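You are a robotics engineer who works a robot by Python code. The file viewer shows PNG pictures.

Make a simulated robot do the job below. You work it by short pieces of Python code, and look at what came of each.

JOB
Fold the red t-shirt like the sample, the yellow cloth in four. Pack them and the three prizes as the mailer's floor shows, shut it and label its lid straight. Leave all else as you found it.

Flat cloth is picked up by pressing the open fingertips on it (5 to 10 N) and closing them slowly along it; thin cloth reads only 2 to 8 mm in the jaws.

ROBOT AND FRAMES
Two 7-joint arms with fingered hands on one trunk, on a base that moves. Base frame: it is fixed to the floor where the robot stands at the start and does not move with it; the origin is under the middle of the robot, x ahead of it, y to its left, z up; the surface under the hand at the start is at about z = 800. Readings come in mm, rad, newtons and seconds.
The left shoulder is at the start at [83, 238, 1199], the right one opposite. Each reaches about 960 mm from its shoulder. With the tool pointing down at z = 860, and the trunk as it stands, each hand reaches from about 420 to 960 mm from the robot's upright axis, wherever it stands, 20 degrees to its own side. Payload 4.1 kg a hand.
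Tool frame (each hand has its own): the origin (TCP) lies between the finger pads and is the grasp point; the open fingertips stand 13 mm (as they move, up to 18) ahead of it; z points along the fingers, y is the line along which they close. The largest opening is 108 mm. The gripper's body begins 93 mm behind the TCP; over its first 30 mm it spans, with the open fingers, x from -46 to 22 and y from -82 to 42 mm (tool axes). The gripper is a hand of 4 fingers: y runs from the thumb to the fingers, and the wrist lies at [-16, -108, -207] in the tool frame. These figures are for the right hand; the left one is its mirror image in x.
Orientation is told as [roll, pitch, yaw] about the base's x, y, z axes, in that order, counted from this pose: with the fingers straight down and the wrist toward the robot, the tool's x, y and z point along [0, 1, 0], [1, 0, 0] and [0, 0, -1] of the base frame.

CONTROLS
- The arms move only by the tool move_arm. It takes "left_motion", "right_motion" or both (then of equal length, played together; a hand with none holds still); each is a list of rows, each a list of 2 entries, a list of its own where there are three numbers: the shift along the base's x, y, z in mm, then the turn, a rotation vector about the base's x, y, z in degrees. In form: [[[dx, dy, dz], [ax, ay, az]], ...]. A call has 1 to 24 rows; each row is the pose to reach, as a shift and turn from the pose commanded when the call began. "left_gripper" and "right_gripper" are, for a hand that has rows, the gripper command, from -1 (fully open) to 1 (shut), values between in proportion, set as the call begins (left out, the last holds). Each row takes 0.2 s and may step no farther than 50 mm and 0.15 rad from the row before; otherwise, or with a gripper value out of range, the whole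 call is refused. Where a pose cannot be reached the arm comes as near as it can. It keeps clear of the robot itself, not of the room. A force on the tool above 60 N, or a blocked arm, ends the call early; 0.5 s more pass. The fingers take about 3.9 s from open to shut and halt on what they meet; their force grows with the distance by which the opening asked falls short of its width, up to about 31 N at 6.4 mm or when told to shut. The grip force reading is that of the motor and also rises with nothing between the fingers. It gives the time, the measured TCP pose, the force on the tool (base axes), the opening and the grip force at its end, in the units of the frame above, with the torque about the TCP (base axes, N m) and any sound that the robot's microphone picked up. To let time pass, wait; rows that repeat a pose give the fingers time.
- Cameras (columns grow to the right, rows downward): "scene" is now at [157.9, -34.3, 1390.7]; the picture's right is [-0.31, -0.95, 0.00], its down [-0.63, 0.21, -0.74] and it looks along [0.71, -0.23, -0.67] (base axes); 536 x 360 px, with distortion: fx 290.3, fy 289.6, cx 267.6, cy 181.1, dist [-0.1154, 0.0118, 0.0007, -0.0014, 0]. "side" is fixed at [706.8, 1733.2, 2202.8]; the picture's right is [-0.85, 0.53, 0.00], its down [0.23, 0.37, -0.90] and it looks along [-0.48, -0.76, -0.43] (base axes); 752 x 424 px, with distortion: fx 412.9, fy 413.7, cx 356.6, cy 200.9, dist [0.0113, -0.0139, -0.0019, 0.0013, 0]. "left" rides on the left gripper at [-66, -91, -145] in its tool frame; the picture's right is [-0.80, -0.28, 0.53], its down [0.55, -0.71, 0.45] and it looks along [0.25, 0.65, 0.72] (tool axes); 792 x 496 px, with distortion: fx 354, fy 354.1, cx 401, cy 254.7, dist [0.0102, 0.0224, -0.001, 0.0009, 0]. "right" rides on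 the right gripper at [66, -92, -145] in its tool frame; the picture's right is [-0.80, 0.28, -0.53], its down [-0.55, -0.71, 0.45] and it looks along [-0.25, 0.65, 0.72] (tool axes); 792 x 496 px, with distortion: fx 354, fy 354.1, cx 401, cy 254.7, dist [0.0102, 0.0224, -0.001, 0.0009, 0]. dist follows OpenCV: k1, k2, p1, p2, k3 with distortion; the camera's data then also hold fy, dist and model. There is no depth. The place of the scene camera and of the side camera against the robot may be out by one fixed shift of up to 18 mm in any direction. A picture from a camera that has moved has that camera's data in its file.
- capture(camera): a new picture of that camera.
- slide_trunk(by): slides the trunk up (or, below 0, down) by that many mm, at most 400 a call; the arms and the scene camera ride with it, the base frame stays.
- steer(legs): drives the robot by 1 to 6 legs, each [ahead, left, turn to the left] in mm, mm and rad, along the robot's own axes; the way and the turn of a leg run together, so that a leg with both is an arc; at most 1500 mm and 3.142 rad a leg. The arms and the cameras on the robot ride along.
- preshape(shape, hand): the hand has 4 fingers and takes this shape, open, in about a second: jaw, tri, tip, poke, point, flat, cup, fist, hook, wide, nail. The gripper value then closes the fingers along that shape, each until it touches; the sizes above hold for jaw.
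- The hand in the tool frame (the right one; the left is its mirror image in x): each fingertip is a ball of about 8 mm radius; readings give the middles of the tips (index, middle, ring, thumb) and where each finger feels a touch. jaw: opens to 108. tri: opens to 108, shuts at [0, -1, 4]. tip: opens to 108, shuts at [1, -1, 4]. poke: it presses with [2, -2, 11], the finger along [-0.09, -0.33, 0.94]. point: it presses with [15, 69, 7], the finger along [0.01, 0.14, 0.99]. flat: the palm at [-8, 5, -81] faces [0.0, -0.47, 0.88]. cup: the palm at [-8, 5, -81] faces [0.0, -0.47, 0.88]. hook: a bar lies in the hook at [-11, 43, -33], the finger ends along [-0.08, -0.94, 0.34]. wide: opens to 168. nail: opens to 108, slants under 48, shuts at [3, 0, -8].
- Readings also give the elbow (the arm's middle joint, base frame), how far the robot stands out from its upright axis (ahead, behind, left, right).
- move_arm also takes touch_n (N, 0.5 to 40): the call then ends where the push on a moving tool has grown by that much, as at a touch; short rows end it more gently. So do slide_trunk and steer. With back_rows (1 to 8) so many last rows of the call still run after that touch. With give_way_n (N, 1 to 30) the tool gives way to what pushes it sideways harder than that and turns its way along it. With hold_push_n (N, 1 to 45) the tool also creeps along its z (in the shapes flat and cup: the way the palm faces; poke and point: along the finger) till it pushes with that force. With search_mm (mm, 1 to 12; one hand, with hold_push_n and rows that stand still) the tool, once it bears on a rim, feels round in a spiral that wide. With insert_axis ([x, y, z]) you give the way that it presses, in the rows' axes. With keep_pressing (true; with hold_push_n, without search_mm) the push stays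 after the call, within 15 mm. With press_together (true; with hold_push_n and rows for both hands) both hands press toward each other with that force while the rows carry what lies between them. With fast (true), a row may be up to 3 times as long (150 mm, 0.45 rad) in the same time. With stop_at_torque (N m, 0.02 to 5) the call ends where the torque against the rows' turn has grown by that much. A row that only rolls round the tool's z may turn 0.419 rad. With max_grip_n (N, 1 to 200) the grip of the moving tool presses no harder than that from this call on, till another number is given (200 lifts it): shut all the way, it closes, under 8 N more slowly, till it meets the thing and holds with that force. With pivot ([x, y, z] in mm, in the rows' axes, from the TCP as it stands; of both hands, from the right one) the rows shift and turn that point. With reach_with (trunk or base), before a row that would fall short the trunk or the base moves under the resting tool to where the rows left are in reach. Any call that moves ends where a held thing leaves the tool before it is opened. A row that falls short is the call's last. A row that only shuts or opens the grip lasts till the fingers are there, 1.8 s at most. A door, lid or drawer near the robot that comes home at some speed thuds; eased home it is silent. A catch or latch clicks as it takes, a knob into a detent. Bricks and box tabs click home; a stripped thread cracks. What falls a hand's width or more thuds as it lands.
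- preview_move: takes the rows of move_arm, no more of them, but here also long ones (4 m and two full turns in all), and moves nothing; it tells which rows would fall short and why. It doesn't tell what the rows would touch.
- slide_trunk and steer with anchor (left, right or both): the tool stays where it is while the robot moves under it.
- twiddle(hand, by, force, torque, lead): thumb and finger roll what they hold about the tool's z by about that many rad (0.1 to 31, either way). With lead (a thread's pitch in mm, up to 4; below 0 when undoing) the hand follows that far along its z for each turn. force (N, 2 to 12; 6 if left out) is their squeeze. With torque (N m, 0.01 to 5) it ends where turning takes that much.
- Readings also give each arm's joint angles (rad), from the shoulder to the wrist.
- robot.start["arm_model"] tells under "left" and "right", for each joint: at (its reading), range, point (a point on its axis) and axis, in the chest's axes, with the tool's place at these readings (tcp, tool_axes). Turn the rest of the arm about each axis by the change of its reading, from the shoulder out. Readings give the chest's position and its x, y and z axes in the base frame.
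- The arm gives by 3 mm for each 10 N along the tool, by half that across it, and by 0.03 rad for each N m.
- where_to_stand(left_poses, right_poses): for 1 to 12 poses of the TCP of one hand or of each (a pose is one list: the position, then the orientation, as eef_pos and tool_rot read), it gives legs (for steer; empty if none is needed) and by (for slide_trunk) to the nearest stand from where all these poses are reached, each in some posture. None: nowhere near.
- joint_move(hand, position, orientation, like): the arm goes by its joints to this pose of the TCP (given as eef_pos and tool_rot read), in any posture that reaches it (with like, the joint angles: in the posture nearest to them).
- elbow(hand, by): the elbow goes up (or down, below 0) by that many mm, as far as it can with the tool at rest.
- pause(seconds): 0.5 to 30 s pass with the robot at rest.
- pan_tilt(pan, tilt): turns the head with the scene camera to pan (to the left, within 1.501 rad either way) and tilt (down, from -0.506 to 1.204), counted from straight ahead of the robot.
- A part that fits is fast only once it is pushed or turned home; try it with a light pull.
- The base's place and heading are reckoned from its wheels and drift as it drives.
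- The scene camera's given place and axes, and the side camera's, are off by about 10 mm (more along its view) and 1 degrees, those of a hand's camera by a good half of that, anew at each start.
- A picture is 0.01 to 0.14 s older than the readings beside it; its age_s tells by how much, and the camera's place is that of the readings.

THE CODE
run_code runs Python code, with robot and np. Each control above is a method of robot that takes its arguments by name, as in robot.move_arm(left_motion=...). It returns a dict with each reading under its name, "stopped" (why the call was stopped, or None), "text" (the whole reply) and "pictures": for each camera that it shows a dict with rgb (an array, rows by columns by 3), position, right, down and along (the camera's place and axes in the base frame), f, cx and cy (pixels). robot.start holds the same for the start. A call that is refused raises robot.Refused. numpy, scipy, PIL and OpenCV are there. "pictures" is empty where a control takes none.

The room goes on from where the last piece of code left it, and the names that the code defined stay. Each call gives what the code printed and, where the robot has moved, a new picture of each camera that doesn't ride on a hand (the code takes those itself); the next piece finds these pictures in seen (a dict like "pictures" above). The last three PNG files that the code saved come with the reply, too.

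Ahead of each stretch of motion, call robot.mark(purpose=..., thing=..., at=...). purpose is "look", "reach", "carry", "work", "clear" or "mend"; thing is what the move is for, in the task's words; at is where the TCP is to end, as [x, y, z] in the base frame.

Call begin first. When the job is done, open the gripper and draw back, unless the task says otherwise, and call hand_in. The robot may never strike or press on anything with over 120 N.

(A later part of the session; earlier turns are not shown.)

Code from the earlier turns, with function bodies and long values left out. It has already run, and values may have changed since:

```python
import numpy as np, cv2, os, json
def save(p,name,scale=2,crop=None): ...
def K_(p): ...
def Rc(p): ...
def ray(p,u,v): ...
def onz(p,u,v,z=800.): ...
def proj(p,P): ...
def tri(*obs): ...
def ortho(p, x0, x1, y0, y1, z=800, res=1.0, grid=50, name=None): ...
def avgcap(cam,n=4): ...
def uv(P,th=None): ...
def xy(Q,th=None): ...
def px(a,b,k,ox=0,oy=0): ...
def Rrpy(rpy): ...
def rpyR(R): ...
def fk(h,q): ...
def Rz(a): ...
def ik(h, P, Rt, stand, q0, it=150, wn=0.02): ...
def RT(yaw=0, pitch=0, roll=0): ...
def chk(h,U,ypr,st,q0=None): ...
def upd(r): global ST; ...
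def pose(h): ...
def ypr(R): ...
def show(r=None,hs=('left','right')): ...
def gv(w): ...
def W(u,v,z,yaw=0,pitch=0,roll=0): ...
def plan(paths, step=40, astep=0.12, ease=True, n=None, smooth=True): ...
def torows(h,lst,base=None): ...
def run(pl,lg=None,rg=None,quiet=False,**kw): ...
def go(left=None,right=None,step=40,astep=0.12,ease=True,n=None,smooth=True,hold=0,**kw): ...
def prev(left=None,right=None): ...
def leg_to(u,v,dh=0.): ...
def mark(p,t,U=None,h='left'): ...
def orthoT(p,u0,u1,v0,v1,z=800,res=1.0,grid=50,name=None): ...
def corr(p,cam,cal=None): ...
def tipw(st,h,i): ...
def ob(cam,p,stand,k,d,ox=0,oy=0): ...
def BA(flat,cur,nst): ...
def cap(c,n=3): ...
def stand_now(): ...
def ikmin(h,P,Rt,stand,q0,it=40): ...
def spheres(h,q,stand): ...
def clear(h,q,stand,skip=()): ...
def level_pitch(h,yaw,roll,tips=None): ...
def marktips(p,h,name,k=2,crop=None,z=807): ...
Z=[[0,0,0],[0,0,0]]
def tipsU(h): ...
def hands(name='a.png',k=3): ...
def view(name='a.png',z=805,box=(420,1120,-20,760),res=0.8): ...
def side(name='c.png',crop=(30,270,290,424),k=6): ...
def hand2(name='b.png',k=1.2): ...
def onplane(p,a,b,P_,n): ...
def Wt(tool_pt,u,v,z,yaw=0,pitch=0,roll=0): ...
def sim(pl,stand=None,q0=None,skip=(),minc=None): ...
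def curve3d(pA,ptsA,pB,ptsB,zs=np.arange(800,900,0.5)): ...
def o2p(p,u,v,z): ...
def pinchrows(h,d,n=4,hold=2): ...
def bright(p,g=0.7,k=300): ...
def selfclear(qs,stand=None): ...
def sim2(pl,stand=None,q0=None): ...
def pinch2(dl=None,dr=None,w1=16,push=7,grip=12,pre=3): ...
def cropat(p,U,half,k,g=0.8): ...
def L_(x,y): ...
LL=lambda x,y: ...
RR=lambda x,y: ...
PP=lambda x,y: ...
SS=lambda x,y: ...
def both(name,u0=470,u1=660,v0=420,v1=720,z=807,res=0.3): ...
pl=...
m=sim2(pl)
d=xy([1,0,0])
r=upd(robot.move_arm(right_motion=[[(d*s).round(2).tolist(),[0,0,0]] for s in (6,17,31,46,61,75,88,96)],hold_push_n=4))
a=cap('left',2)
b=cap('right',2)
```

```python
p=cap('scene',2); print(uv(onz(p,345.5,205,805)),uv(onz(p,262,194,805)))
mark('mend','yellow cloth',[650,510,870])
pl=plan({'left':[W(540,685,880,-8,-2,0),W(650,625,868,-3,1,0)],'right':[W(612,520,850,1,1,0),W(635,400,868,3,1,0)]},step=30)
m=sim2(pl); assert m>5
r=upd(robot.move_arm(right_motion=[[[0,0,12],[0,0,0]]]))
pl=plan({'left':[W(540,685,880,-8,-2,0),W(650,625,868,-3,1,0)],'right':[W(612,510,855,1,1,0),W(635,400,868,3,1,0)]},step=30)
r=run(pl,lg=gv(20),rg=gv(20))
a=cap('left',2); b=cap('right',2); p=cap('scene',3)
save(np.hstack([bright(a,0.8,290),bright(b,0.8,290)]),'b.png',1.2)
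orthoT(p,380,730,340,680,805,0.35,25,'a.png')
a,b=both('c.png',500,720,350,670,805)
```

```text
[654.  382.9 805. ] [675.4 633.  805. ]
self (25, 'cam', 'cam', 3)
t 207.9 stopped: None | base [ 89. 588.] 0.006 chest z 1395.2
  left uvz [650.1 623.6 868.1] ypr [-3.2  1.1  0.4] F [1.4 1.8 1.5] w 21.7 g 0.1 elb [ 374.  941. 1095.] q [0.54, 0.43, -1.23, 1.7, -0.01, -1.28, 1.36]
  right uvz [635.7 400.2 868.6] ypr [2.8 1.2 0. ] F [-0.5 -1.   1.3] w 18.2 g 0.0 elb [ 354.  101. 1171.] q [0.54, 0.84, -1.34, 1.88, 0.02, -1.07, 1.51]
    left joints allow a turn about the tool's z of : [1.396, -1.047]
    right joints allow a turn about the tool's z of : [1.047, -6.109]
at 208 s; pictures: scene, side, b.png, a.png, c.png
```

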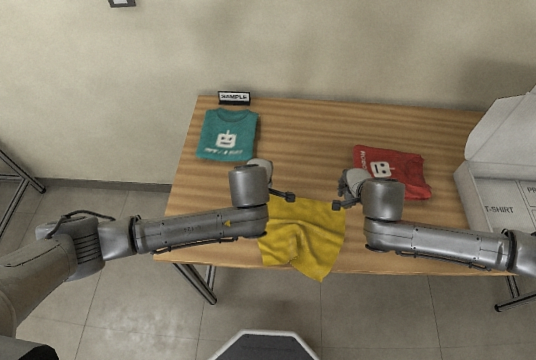

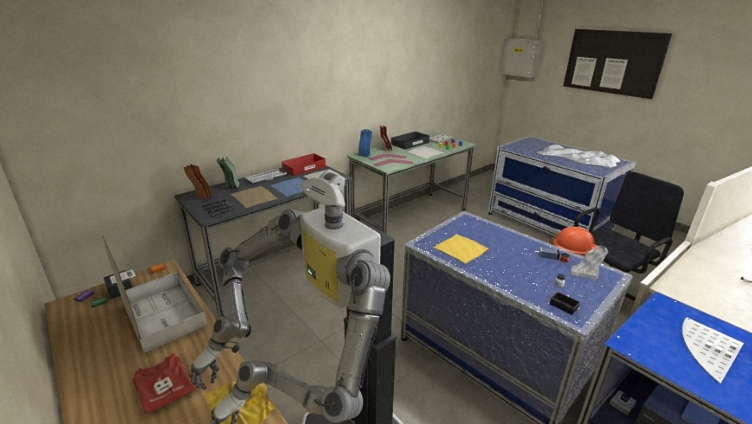

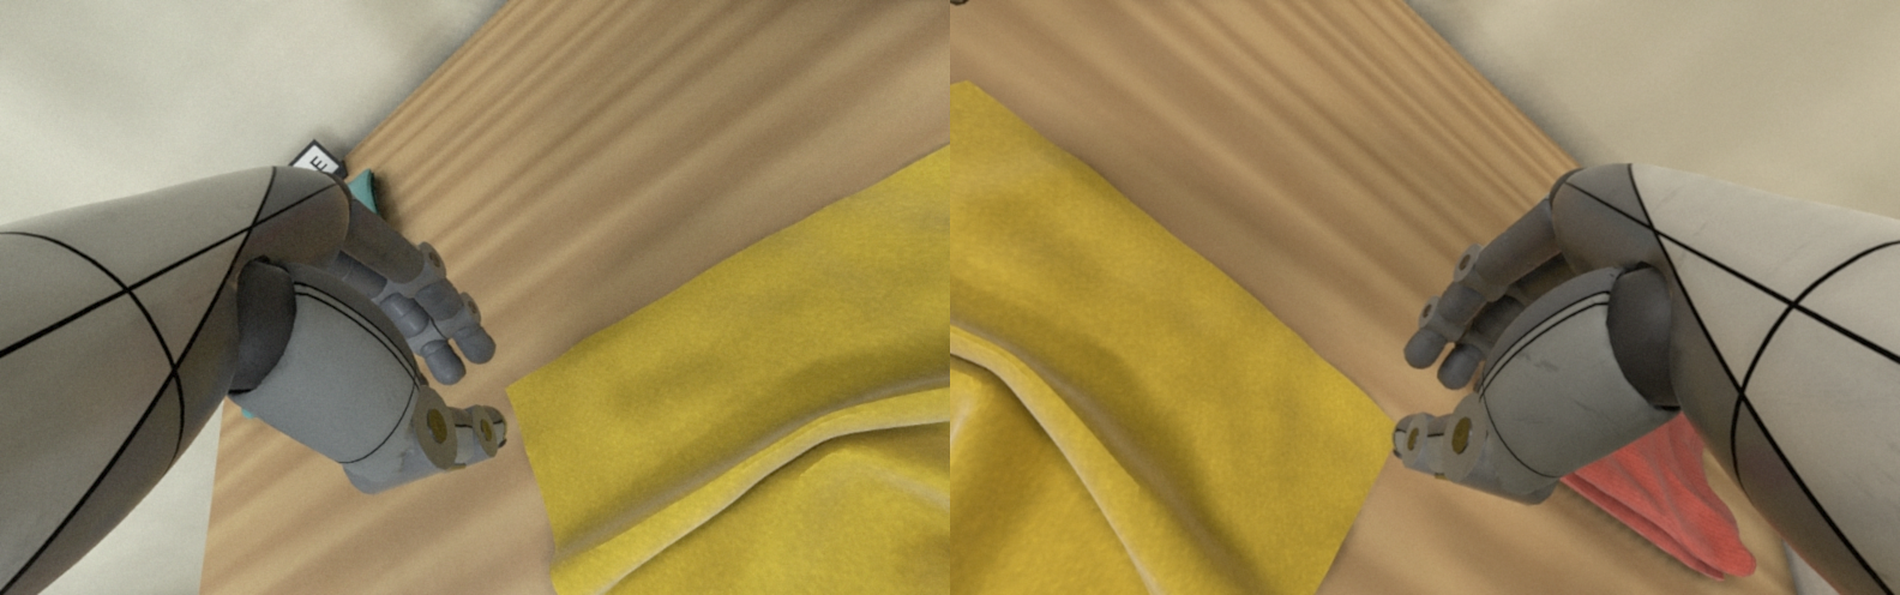

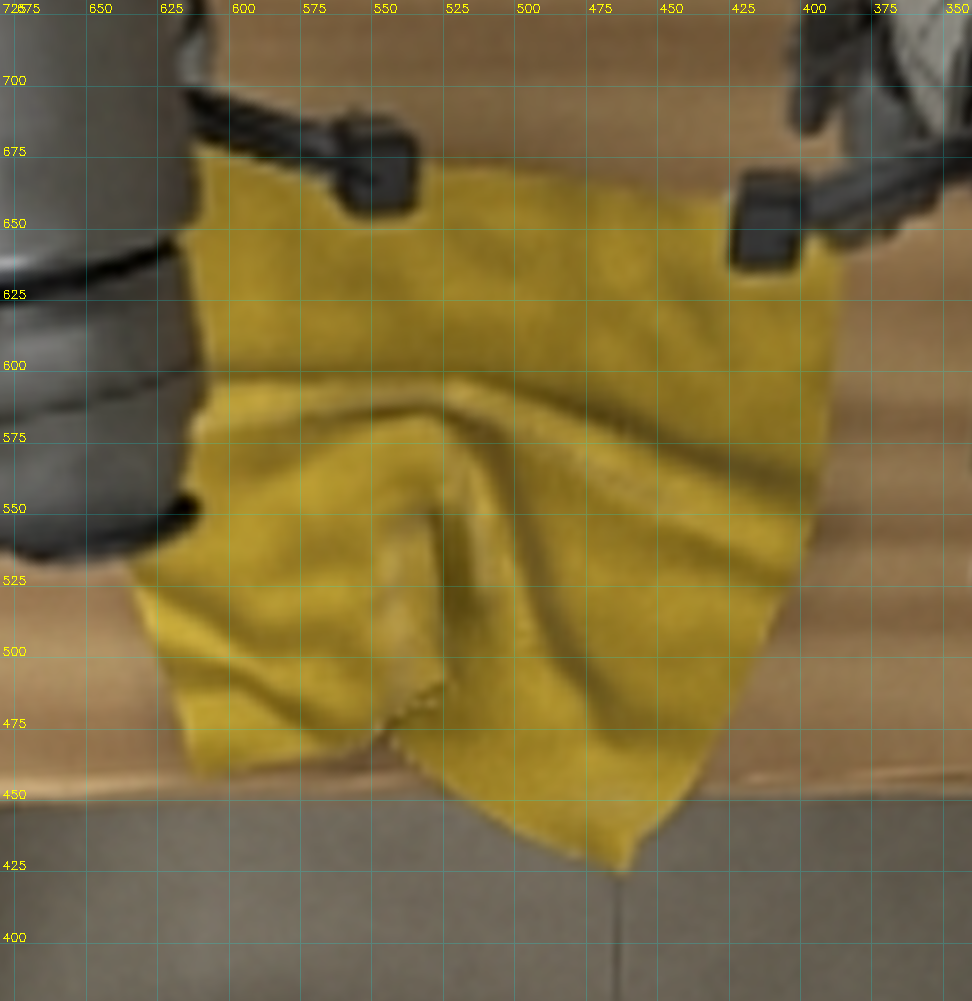

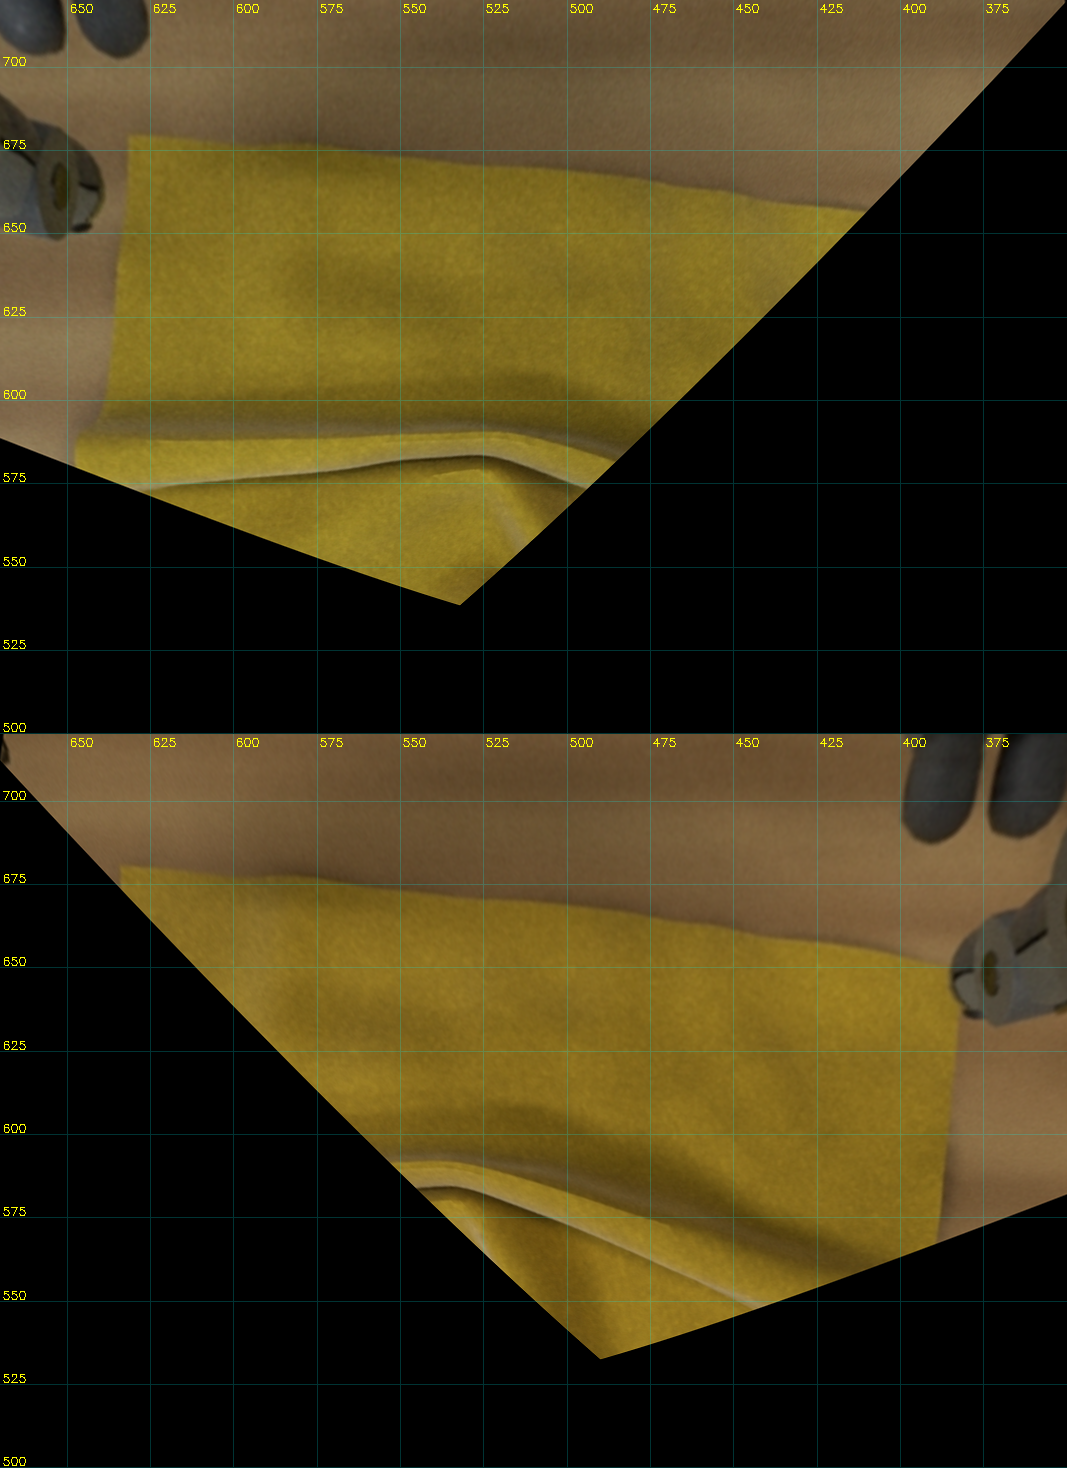

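```python
mark('mend','yellow cloth',[738,508,813])
r=go(left=[W(654,610,840,-3,1,0),W(655,608,813.5,-4,1.2,0)],right=[W(629,408,840,-1,1,0),W(628,410,813.5,-4,1.2,0)],n=4)
r=upd(robot.move_arm(left_motion=[Z]*2,right_motion=[Z]*2,hold_push_n=5)); show(r,['left','right'])
s=np.array([0.05,0.17,0.33,0.5,0.67,0.83,0.95,1])
rowsL=[[xy([82*t,3*t,0]).round(2).tolist(),[0,0,round(5*t,2)]] for t in s]; rowsR=[[xy([109*t,1.5*t,0]).round(2).tolist(),[0,0,round(6*t,2)]] for t in s]
r=upd(robot.move_arm(left_motion=rowsL,right_motion=rowsR,hold_push_n=5)); show(r,['left','right'])
p=cap('scene',3); orthoT(p,430,800,340,680,805,0.35,25,'a.png')
```

```text
t 209.3 stopped: None | base [ 89. 588.] 0.006 chest z 1395.4
  left uvz [654.  608.2 813.4] ypr [-4.   1.3 -0.1] F [ 3.  -0.1  2.8] w 21.3 g 0.0 elb [ 366.  917. 1083.] q [0.52, 0.36, -1.26, 1.51, -0.07, -1.13, 1.4]
  right uvz [627.2 410.1 814. ] ypr [-4.   0.7  0.2] F [ 0.9 -0.4  2.6] w 18.2 g 0.0 elb [ 341.  133. 1132.] q [0.48, 0.72, -1.34, 1.73, -0.06, -1.08, 1.61]
    left_touch : [None, None, None, [-3.0, -21.4, 12.5]]
    left joints allow a turn about the tool's z of : [2.618, -0.698]
    right joints allow a turn about the tool's z of : [0.873, -6.283]
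t 210.0 stopped: None | base [ 89. 588.] 0.006 chest z 1395.5
  left uvz [654.4 608.2 813.8] ypr [-4.   1.3 -0.2] F [1.6 1.3 4.5] w 19.6 g 0.0 elb [ 367.  916. 1083.] q [0.52, 0.36, -1.26, 1.5, -0.07, -1.13, 1.4]
  right uvz [627.  410.3 813.7] ypr [-4.   0.8  0.2] F [ 0.2 -0.5  5.3] w 19.6 g 0.0 elb [ 341.  134. 1132.] q [0.48, 0.72, -1.34, 1.73, -0.06, -1.08, 1.61]
    left_mean force : [1.66, 0.59, 3.7]
    left_touch : [None, None, None, [-3.0, -21.5, 13.2]]
    right_mean force : [0.81, -0.43, 3.77]
    right_touch : [None, None, None, [3.4, -21.2, 12.3]]
    left joints allow a turn about the tool's z of : [2.618, -0.698]
    right joints allow a turn about the tool's z of : [0.873, -6.283]
t 212.1 stopped: None | base [ 89. 588.] 0.006 chest z 1395.4
  left uvz [736.7 611.4 814.1] ypr [ 1.   1.2 -0.3] F [-1.3  1.   4.1] w 17.5 g 0.0 elb [ 404.  874. 1099.] q [0.63, 0.26, -1.19, 1.24, 0.02, -1.04, 1.37]
  right uvz [736.6 411.8 813.9] ypr [2.2 1.1 0.1] F [-1.9 -0.   6.1] w 23.0 g 0.2 elb [ 400.  171. 1149.] q [0.64, 0.64, -1.31, 1.42, 0.13, -0.84, 1.42]
Traceback (most recent call last):
  File "code99", line 7, in <module>
    r=upd(robot.move_arm(left_motion=rowsL,right_motion=rowsR,hold_push_n=5)); show(r,['left','right'])
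                                                                               ~~~~^^^^^^^^^^^^^^^^^^^^
  File "code8", line 17, in show
    known=set(s.keys())
              ^^^^^^
AttributeError: 'numpy.ndarray' object has no attribute 'keys'
at 212 s; pictures: scene, side
```

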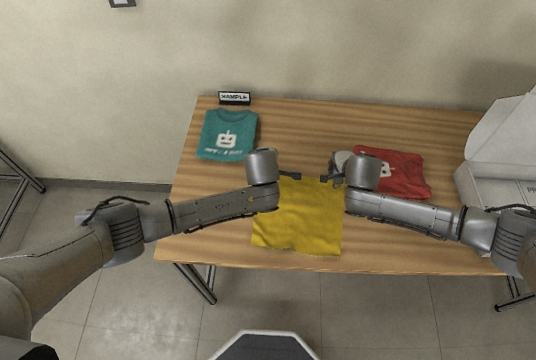

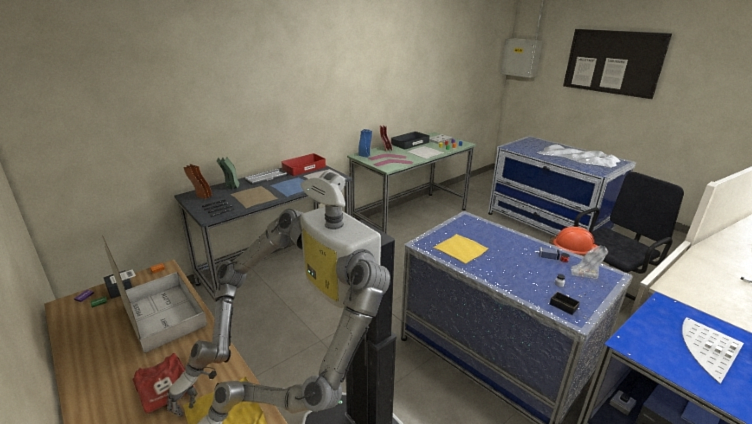

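```python
s=robot.start
p=cap('scene',3); orthoT(p,430,800,340,680,805,0.35,25,'a.png')
a,b=both('c.png',620,800,350,670,805)
```

```text
at 212 s; pictures: a.png, c.png
```

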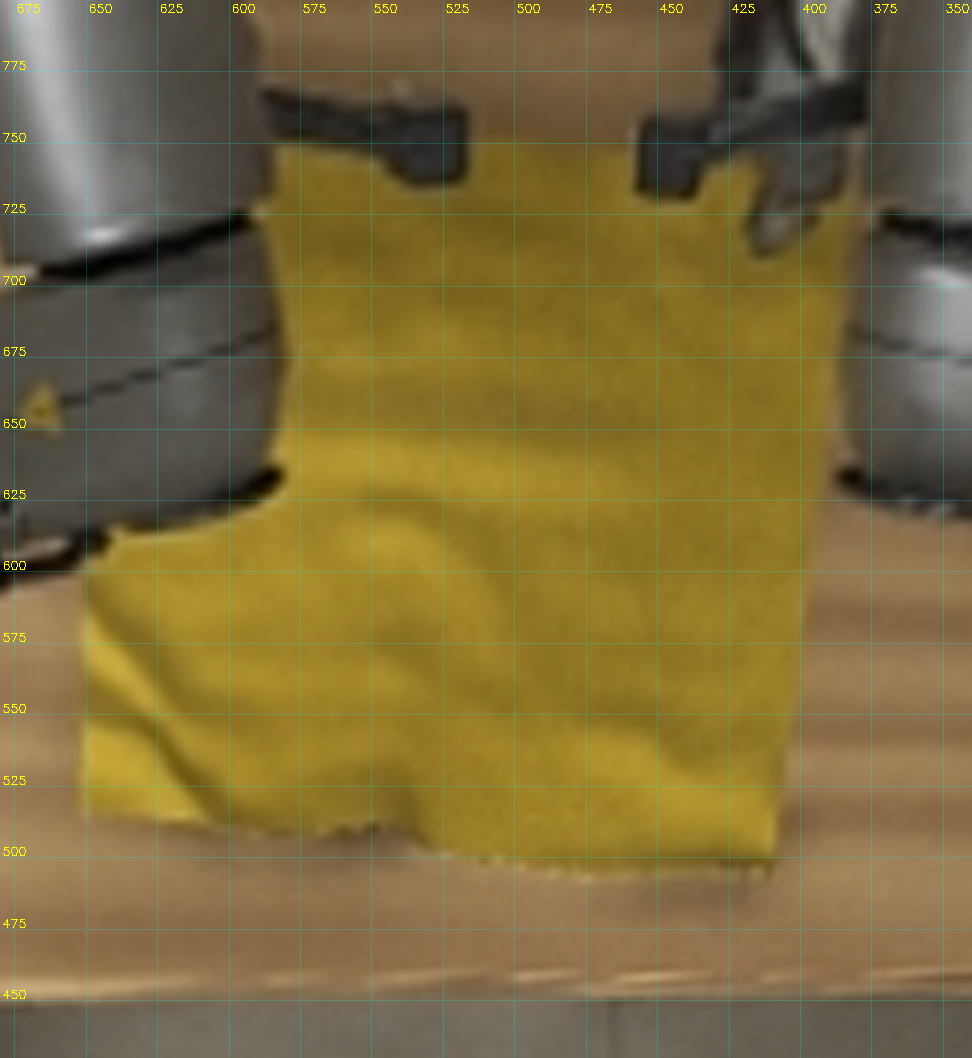

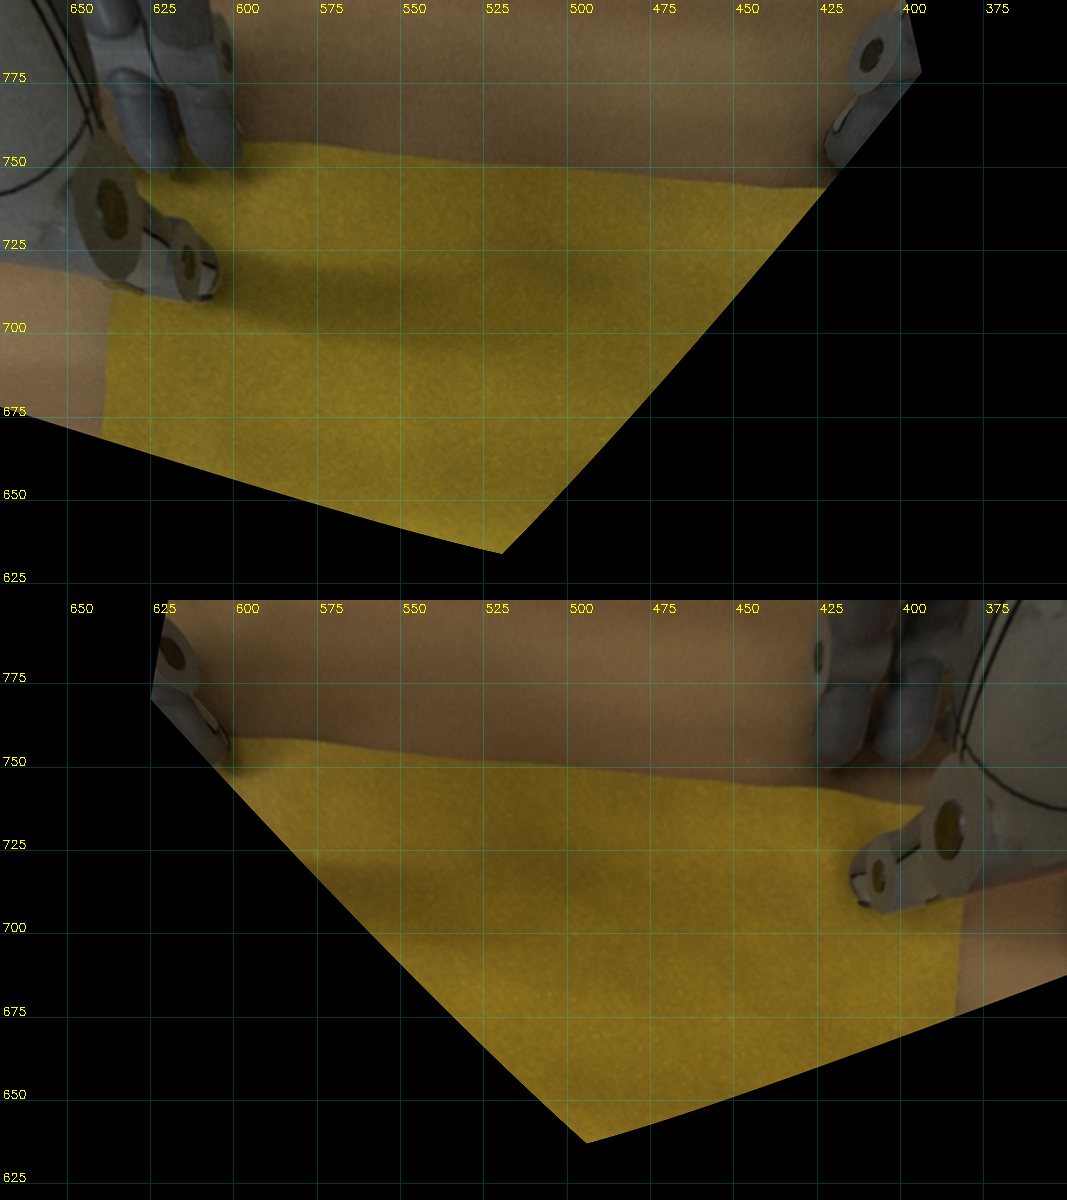

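```python
mark('reach','yellow cloth',[623,518,815])
PL,RL=pose('left'); PR,RR_=pose('right')
pl=plan({'left':[(PL+xy([-8,0,22]),RL),W(645,610,845,-7,0.8,0),W(631,610,815,-7,0.8,0)],'right':[(PR+xy([-8,0,22]),RR_),W(630,424,845,-3,0.8,0),W(615.5,426,815,-3,0.8,0)]},step=28)
m=sim2(pl); assert m>5
r=upd(robot.move_arm(left_motion=[[[0,0,8],[0,0,0]]],right_motion=[[[0,0,8],[0,0,0]]]))
pl=plan({'left':[W(715,611,840,0,1,0),W(645,610,845,-7,0.8,0),W(631,610,815,-7,0.8,0)],'right':[W(715,413,840,2,1,0),W(630,424,845,-3,0.8,0),W(615.5,426,815,-3,0.8,0)]},step=28)
r=run(pl,lg=gv(46),rg=gv(46))
print(tipsU('left'),tipsU('right'))
a,b=both('c.png',500,790,360,670,805)
```

```text
self (11, 'cam', 'cam', 6)
t 215.4 stopped: None | base [ 89. 588.] 0.006 chest z 1395.4
  left uvz [630.6 610.5 815.3] ypr [-6.9  0.5  0.1] F [ 1.5 -0.1  0.5] w 45.4 g 0.1 elb [ 351.  928. 1077.] q [0.48, 0.38, -1.25, 1.58, -0.08, -1.14, 1.34]
  right uvz [615.3 425.7 815.5] ypr [-2.8  0.4 -0.1] F [ 0.4 -1.   0.9] w 44.5 g 0.0 elb [ 335.  139. 1123.] q [0.45, 0.7, -1.32, 1.75, -0.07, -1.12, 1.58]
    left joints allow a turn about the tool's z of : [3.142, -0.698]
    right joints allow a turn about the tool's z of : [0.698, -6.283]
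[[659.5, 599.1, 811.0], [661.5, 616.2, 811.9], [664.2, 634.8, 815.6], [600.5, 617.3, 812.6]] [[646.2, 433.3, 812.8], [645.7, 414.3, 812.5], [644.9, 397.2, 814.8], [584.1, 424.1, 812.0]]
at 215 s; pictures: scene, side, c.png
```

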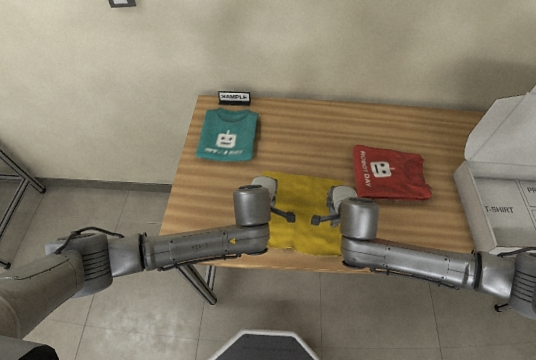

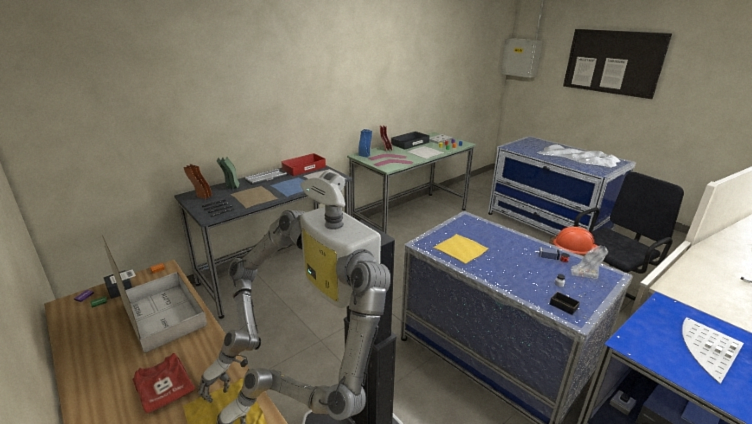

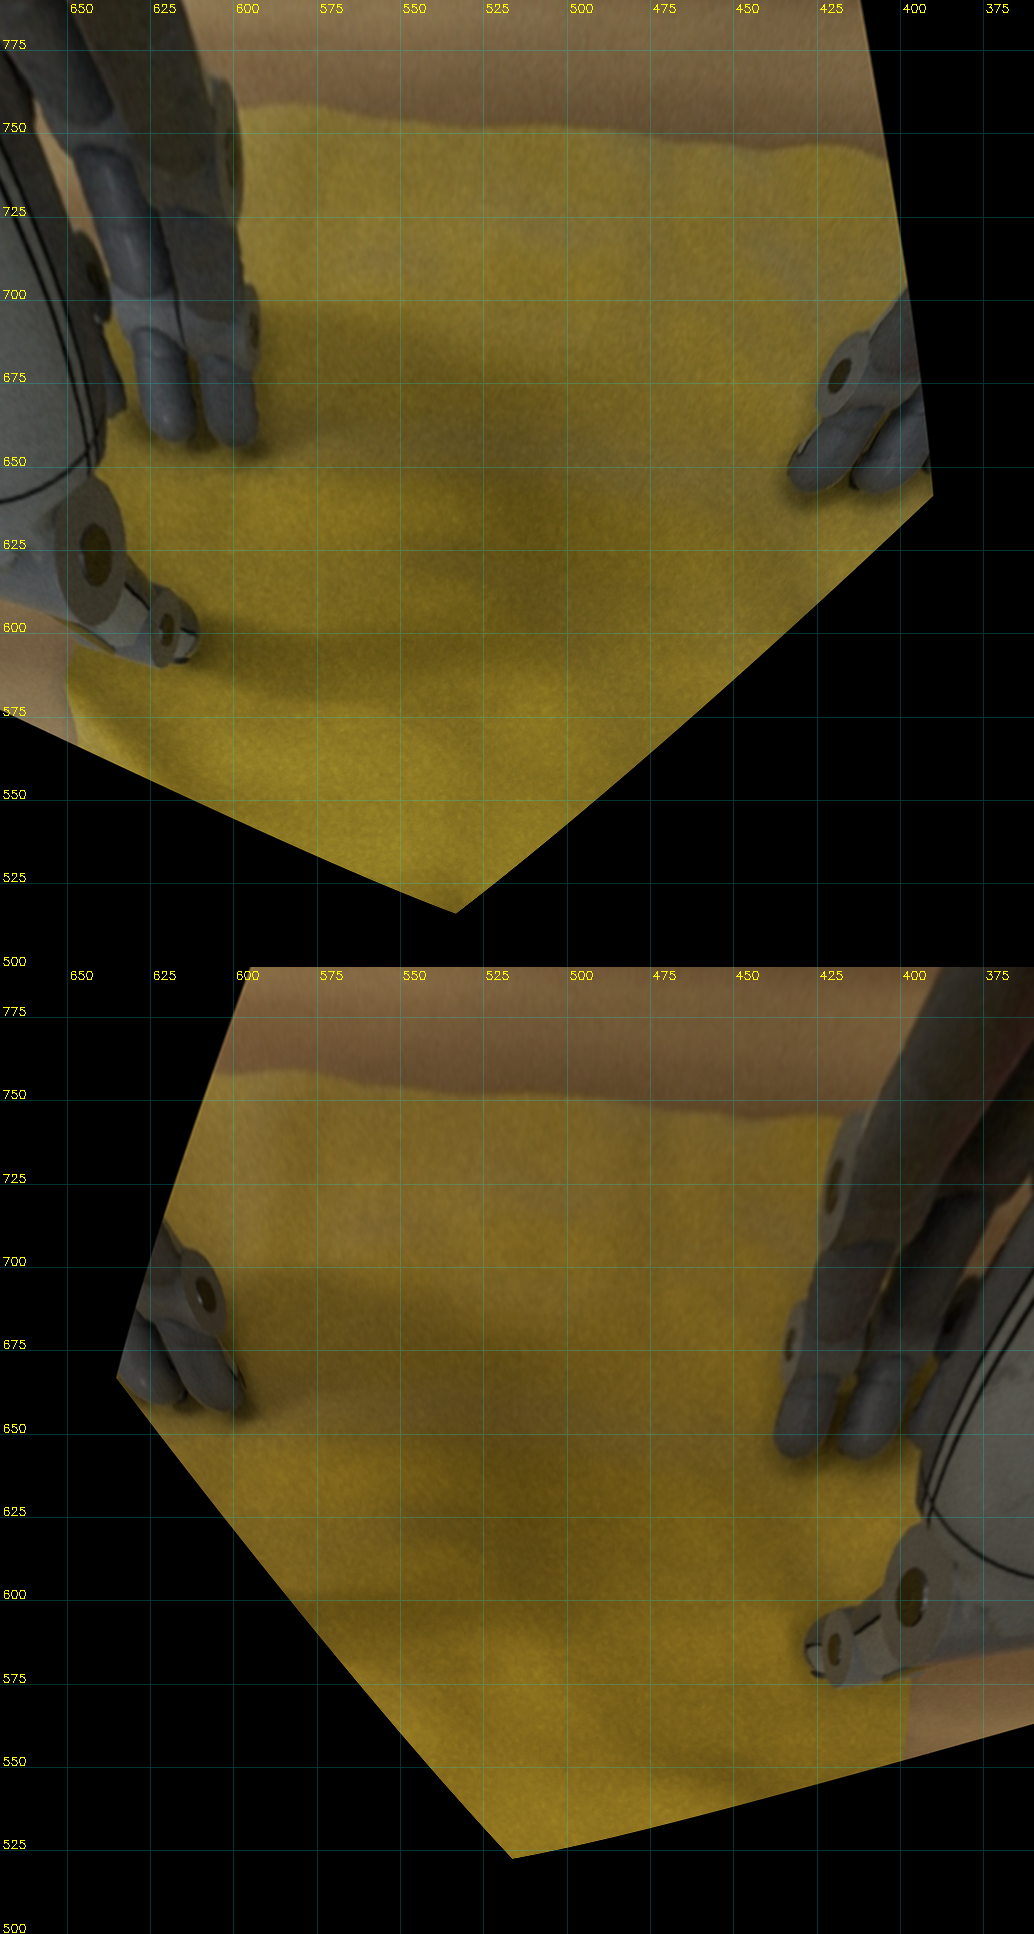

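```python
mark('reach','yellow cloth',[623,518,813])
dn=[[0,0,-2.2],[0,0,0]]
r=upd(robot.move_arm(left_motion=[dn]*4,right_motion=[dn]*4,hold_push_n=8)); show(r,['left','right'])
r=pinch2(0,0,w1=15,push=8,pre=0)
a,b=both('c.png',500,790,360,670,805)
p=cap('scene',2); orthoT(p,430,800,340,680,805,0.35,25,'a.png')
```

```text
t 216.7 stopped: None | base [ 89. 588.] 0.006 chest z 1395.4
  left uvz [630.9 609.8 813.3] ypr [-7.   0.4  0.1] F [ 2.5  2.2 10.3] w 44.5 g 0.0 elb [ 352.  925. 1076.] q [0.48, 0.38, -1.25, 1.57, -0.08, -1.13, 1.34]
  right uvz [615.8 425.5 813.1] ypr [-2.6  0.3 -0.2] F [ 0.9 -1.2  7.9] w 46.7 g 0.1 elb [ 336.  141. 1122.] q [0.46, 0.69, -1.32, 1.74, -0.07, -1.11, 1.57]
    left_mean force : [2.37, 2.42, 9.28]
    left_touch : [None, None, None, [-0.8, -35.0, 12.7]]
    right_mean force : [1.55, -1.9, 9.05]
    right_touch : [None, None, None, [1.1, -35.2, 11.9]]
    left joints allow a turn about the tool's z of : [2.967, -0.698]
    right joints allow a turn about the tool's z of : [0.698, -6.283]
t 219.7 stopped: None | base [ 89. 588.] 0.006 chest z 1395.4
  left uvz [631.  609.7 812.3] ypr [-6.9  0.8 -0.1] F [ 2.8 -1.   8.2] w 10.6 g 0.9 elb [ 349.  926. 1075.] q [0.47, 0.38, -1.25, 1.56, -0.09, -1.13, 1.34]
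  right uvz [616.2 425.8 812.5] ypr [-2.8  0.6 -0.1] F [ 1.2 -1.8  8.8] w 9.7 g 1.1 elb [ 334.  141. 1121.] q [0.45, 0.69, -1.32, 1.74, -0.08, -1.11, 1.57]
    left_mean force : [2.17, 0.09, 9.31]
    left_touch : [None, None, None, [-4.8, -13.1, 12.0]]
    right_mean force : [1.55, -1.19, 8.84]
    right_touch : [None, None, None, [4.9, -13.0, 13.1]]
    left joints allow a turn about the tool's z of : [2.967, -0.698]
    right joints allow a turn about the tool's z of : [0.698, -6.283]
t 220.9 stopped: None | base [ 89. 588.] 0.006 chest z 1395.5
  left uvz [630.7 609.7 812.6] ypr [-6.9  0.9  0. ] F [2.1 0.5 7.1] w 4.2 g 11.7 elb [ 349.  926. 1075.] q [0.47, 0.37, -1.25, 1.56, -0.09, -1.13, 1.34]
  right uvz [616.  425.5 812.8] ypr [-2.8  0.6  0. ] F [ 1.6 -0.1  7.7] w 5.3 g 12.1 elb [ 334.  141. 1121.] q [0.45, 0.69, -1.32, 1.74, -0.08, -1.11, 1.58]
    left_mean force : [2.51, 0.72, 5.89]
    right_mean force : [1.61, -0.14, 6.13]
    left joints allow a turn about the tool's z of : [2.967, -0.698]
    right joints allow a turn about the tool's z of : [0.698, -6.283]
[[[-10.0, 7.3, 4.0], [10.2, 8.3, 4.0], [27.9, 3.8, -0.2], [-0.8, -8.2, 2.1]], [[8.2, 7.3, 3.3], [-10.1, 8.6, 3.7], [-27.9, 4.7, 0.4], [0.9, -7.0, 2.5]]]
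at 221 s; pictures: scene, side, c.png, a.png
```

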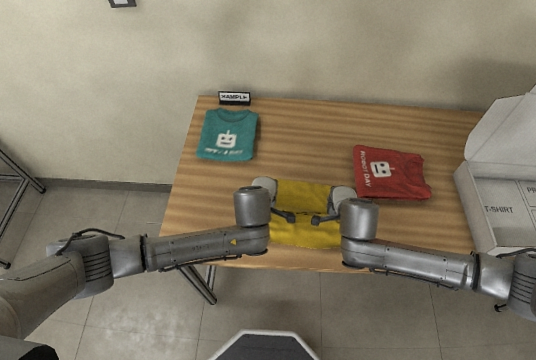

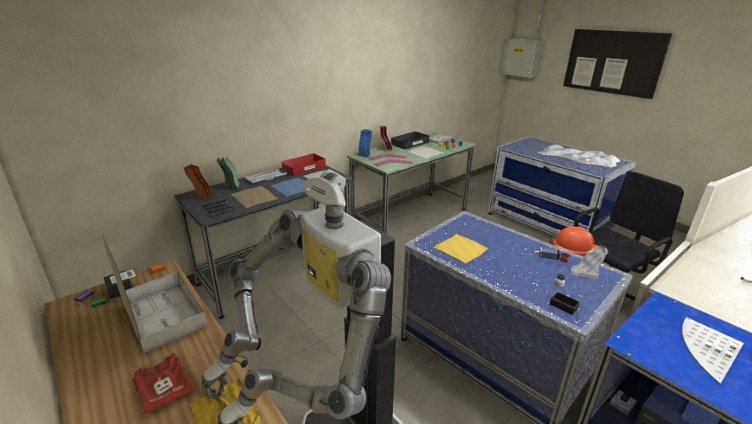

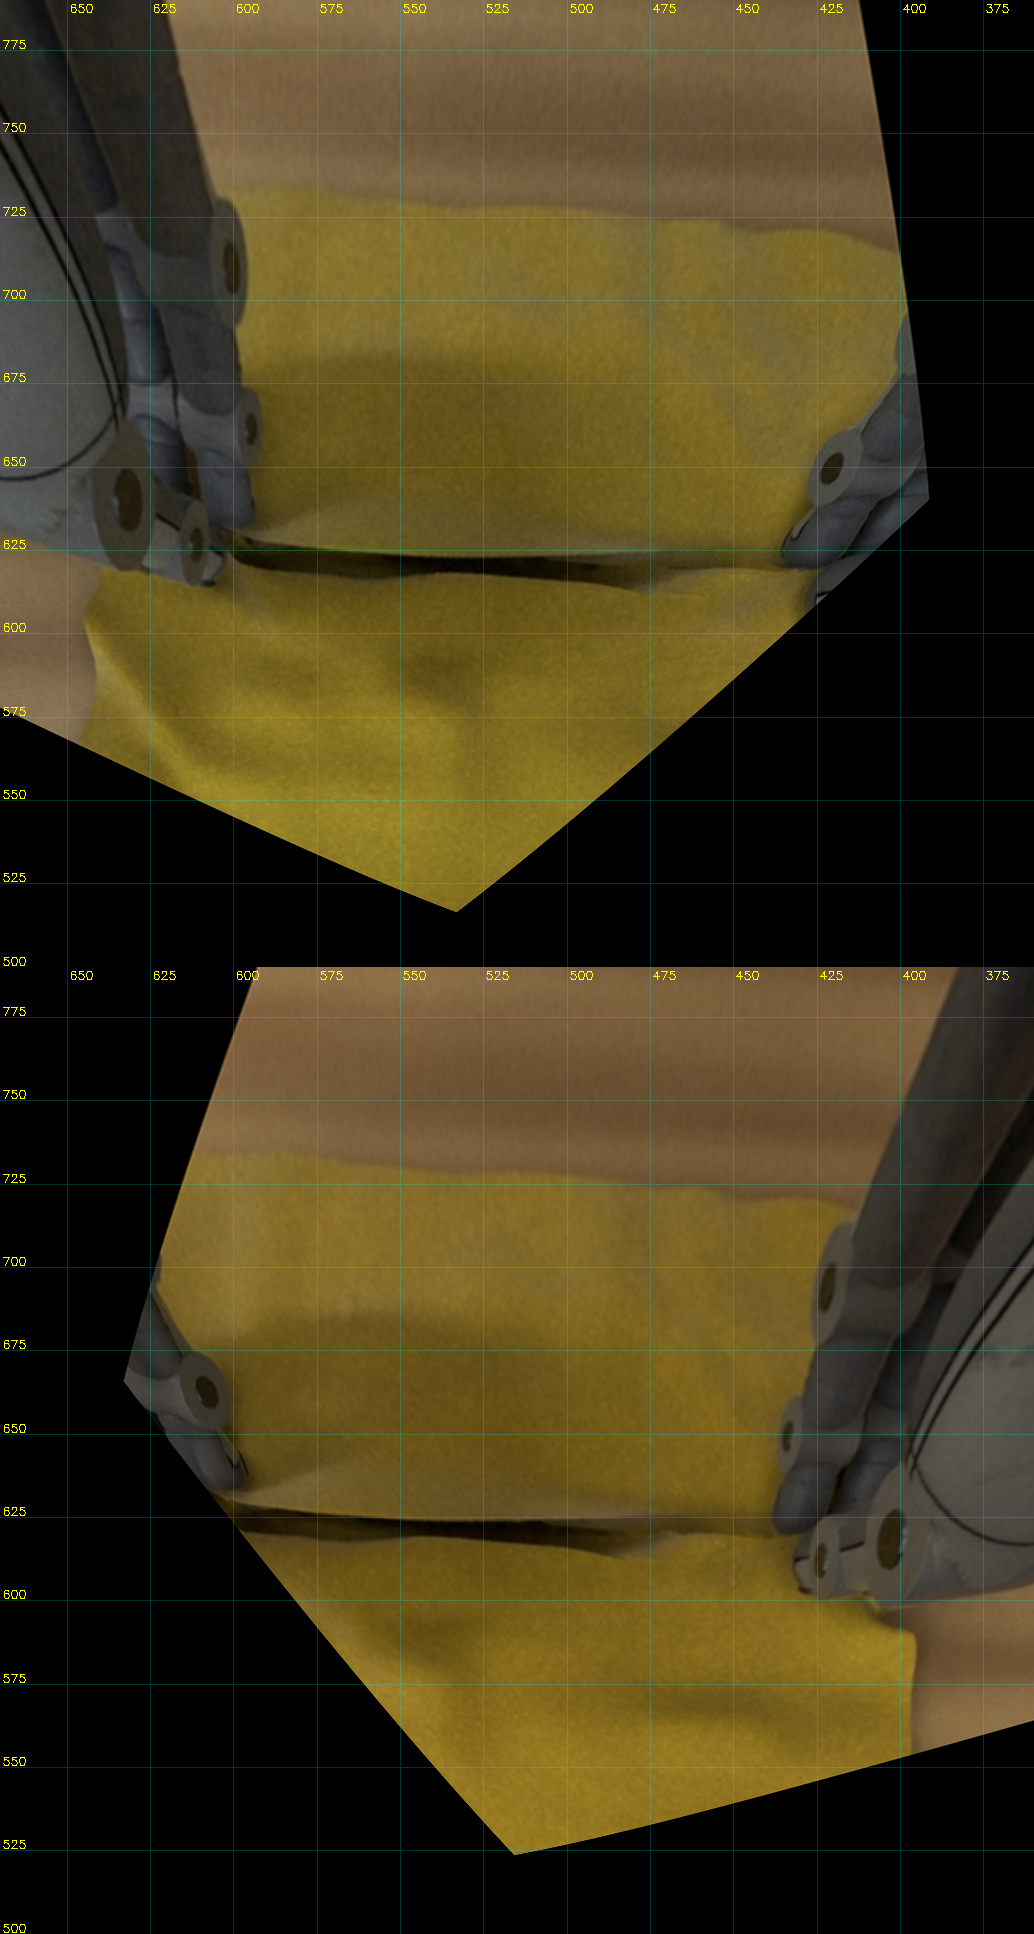

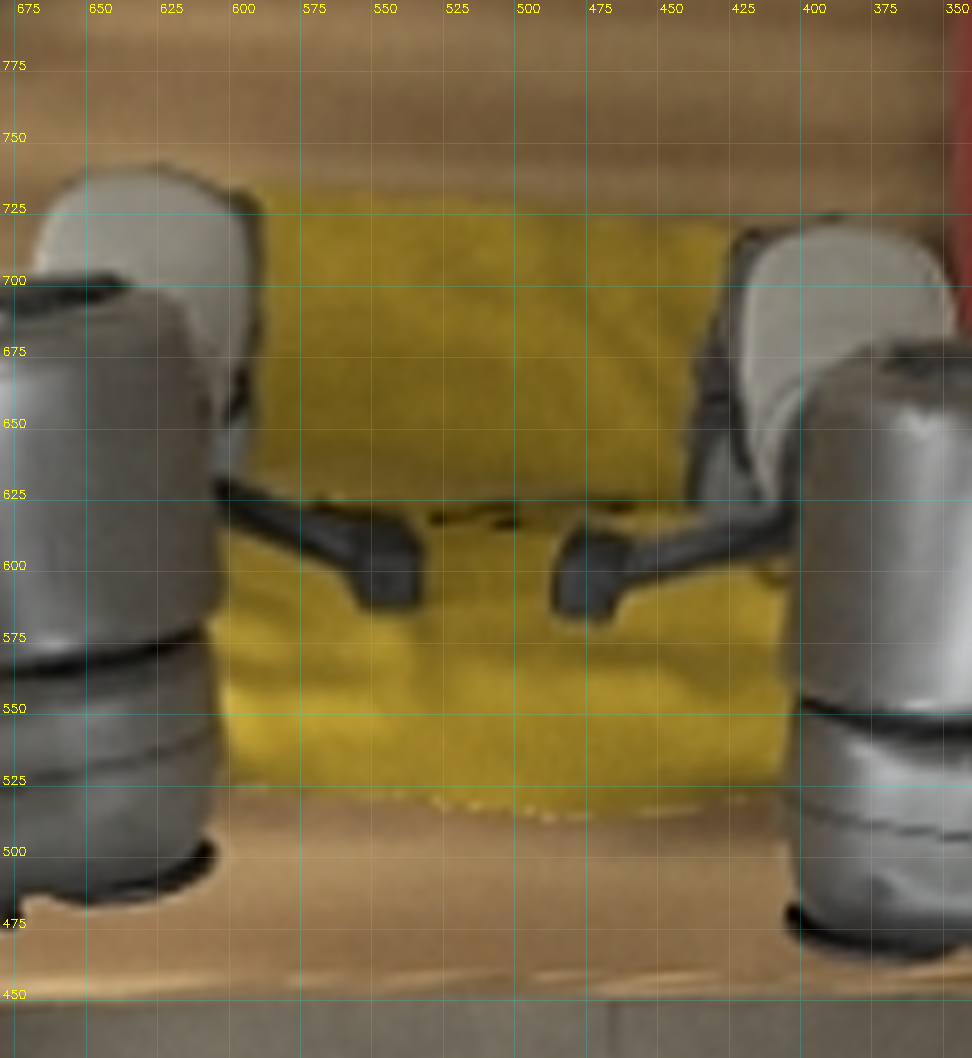

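```python
seq=[(610,880,-2,5,6),(530,932,-9,35,2),(428,922,-19,58,0),(422,868,-14,60,0),(470,850,-6,60,0),(560,838,-3,60,0),(625,826,-4,60,0)]
WL=[W(u+k,610+d,z,-3-k*0.6,pt,0) for u,z,pt,d,k in seq]; WR=[W(u-k,425.3+d,z,3-k*0.9,pt,0) for u,z,pt,d,k in seq]
pl=plan({'left':WL,'right':WR},step=26)
sim(pl); m=sim2(pl); assert m>5
mark('work','yellow cloth',[625,578,826])
n1=len(pl['left'])
r=run(pl)
a,b=both('c.png',480,680,430,730,807)
p=cap('scene',3); orthoT(p,430,700,420,740,807,0.35,25,'a.png')
save(np.hstack([bright(a,0.8,290),bright(b,0.8,290)]),'b.png',1.2)
```

```text
left rows 24 maxerr 0 q [0.47, 0.5, -1.22, 1.69, 0.05, -1.19, 1.33] elb [ 351.  971. 1093.] {}
right rows 24 maxerr 0 q [0.56, 0.61, -1.36, 1.73, 0.09, -1.15, 1.48] elb [ 379.  175. 1127.] {}
self (9, 'cam', 'cam', 11)
t 227.0 stopped: None | base [ 89. 588.] 0.006 chest z 1395.6
  left uvz [625.5 670.7 822.5] ypr [-2.9 -4.4  0.2] F [-0.  -0.5  0.2] w 2.3 g 12.0 elb [ 348.  970. 1092.] q [0.47, 0.5, -1.21, 1.69, 0.05, -1.2, 1.32]
  right uvz [624.1 485.5 823.1] ypr [ 2.8 -4.2 -0.4] F [ 0.5 -0.   0.9] w 0.6 g 12.0 elb [ 378.  176. 1128.] q [0.58, 0.61, -1.38, 1.73, 0.09, -1.16, 1.49]
    left joints allow a turn about the tool's z of : [1.222, -0.698]
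    right joints allow a turn about the tool's z of : [0.698, -6.283]
at 227 s; pictures: scene, side, c.png, a.png, b.png
```

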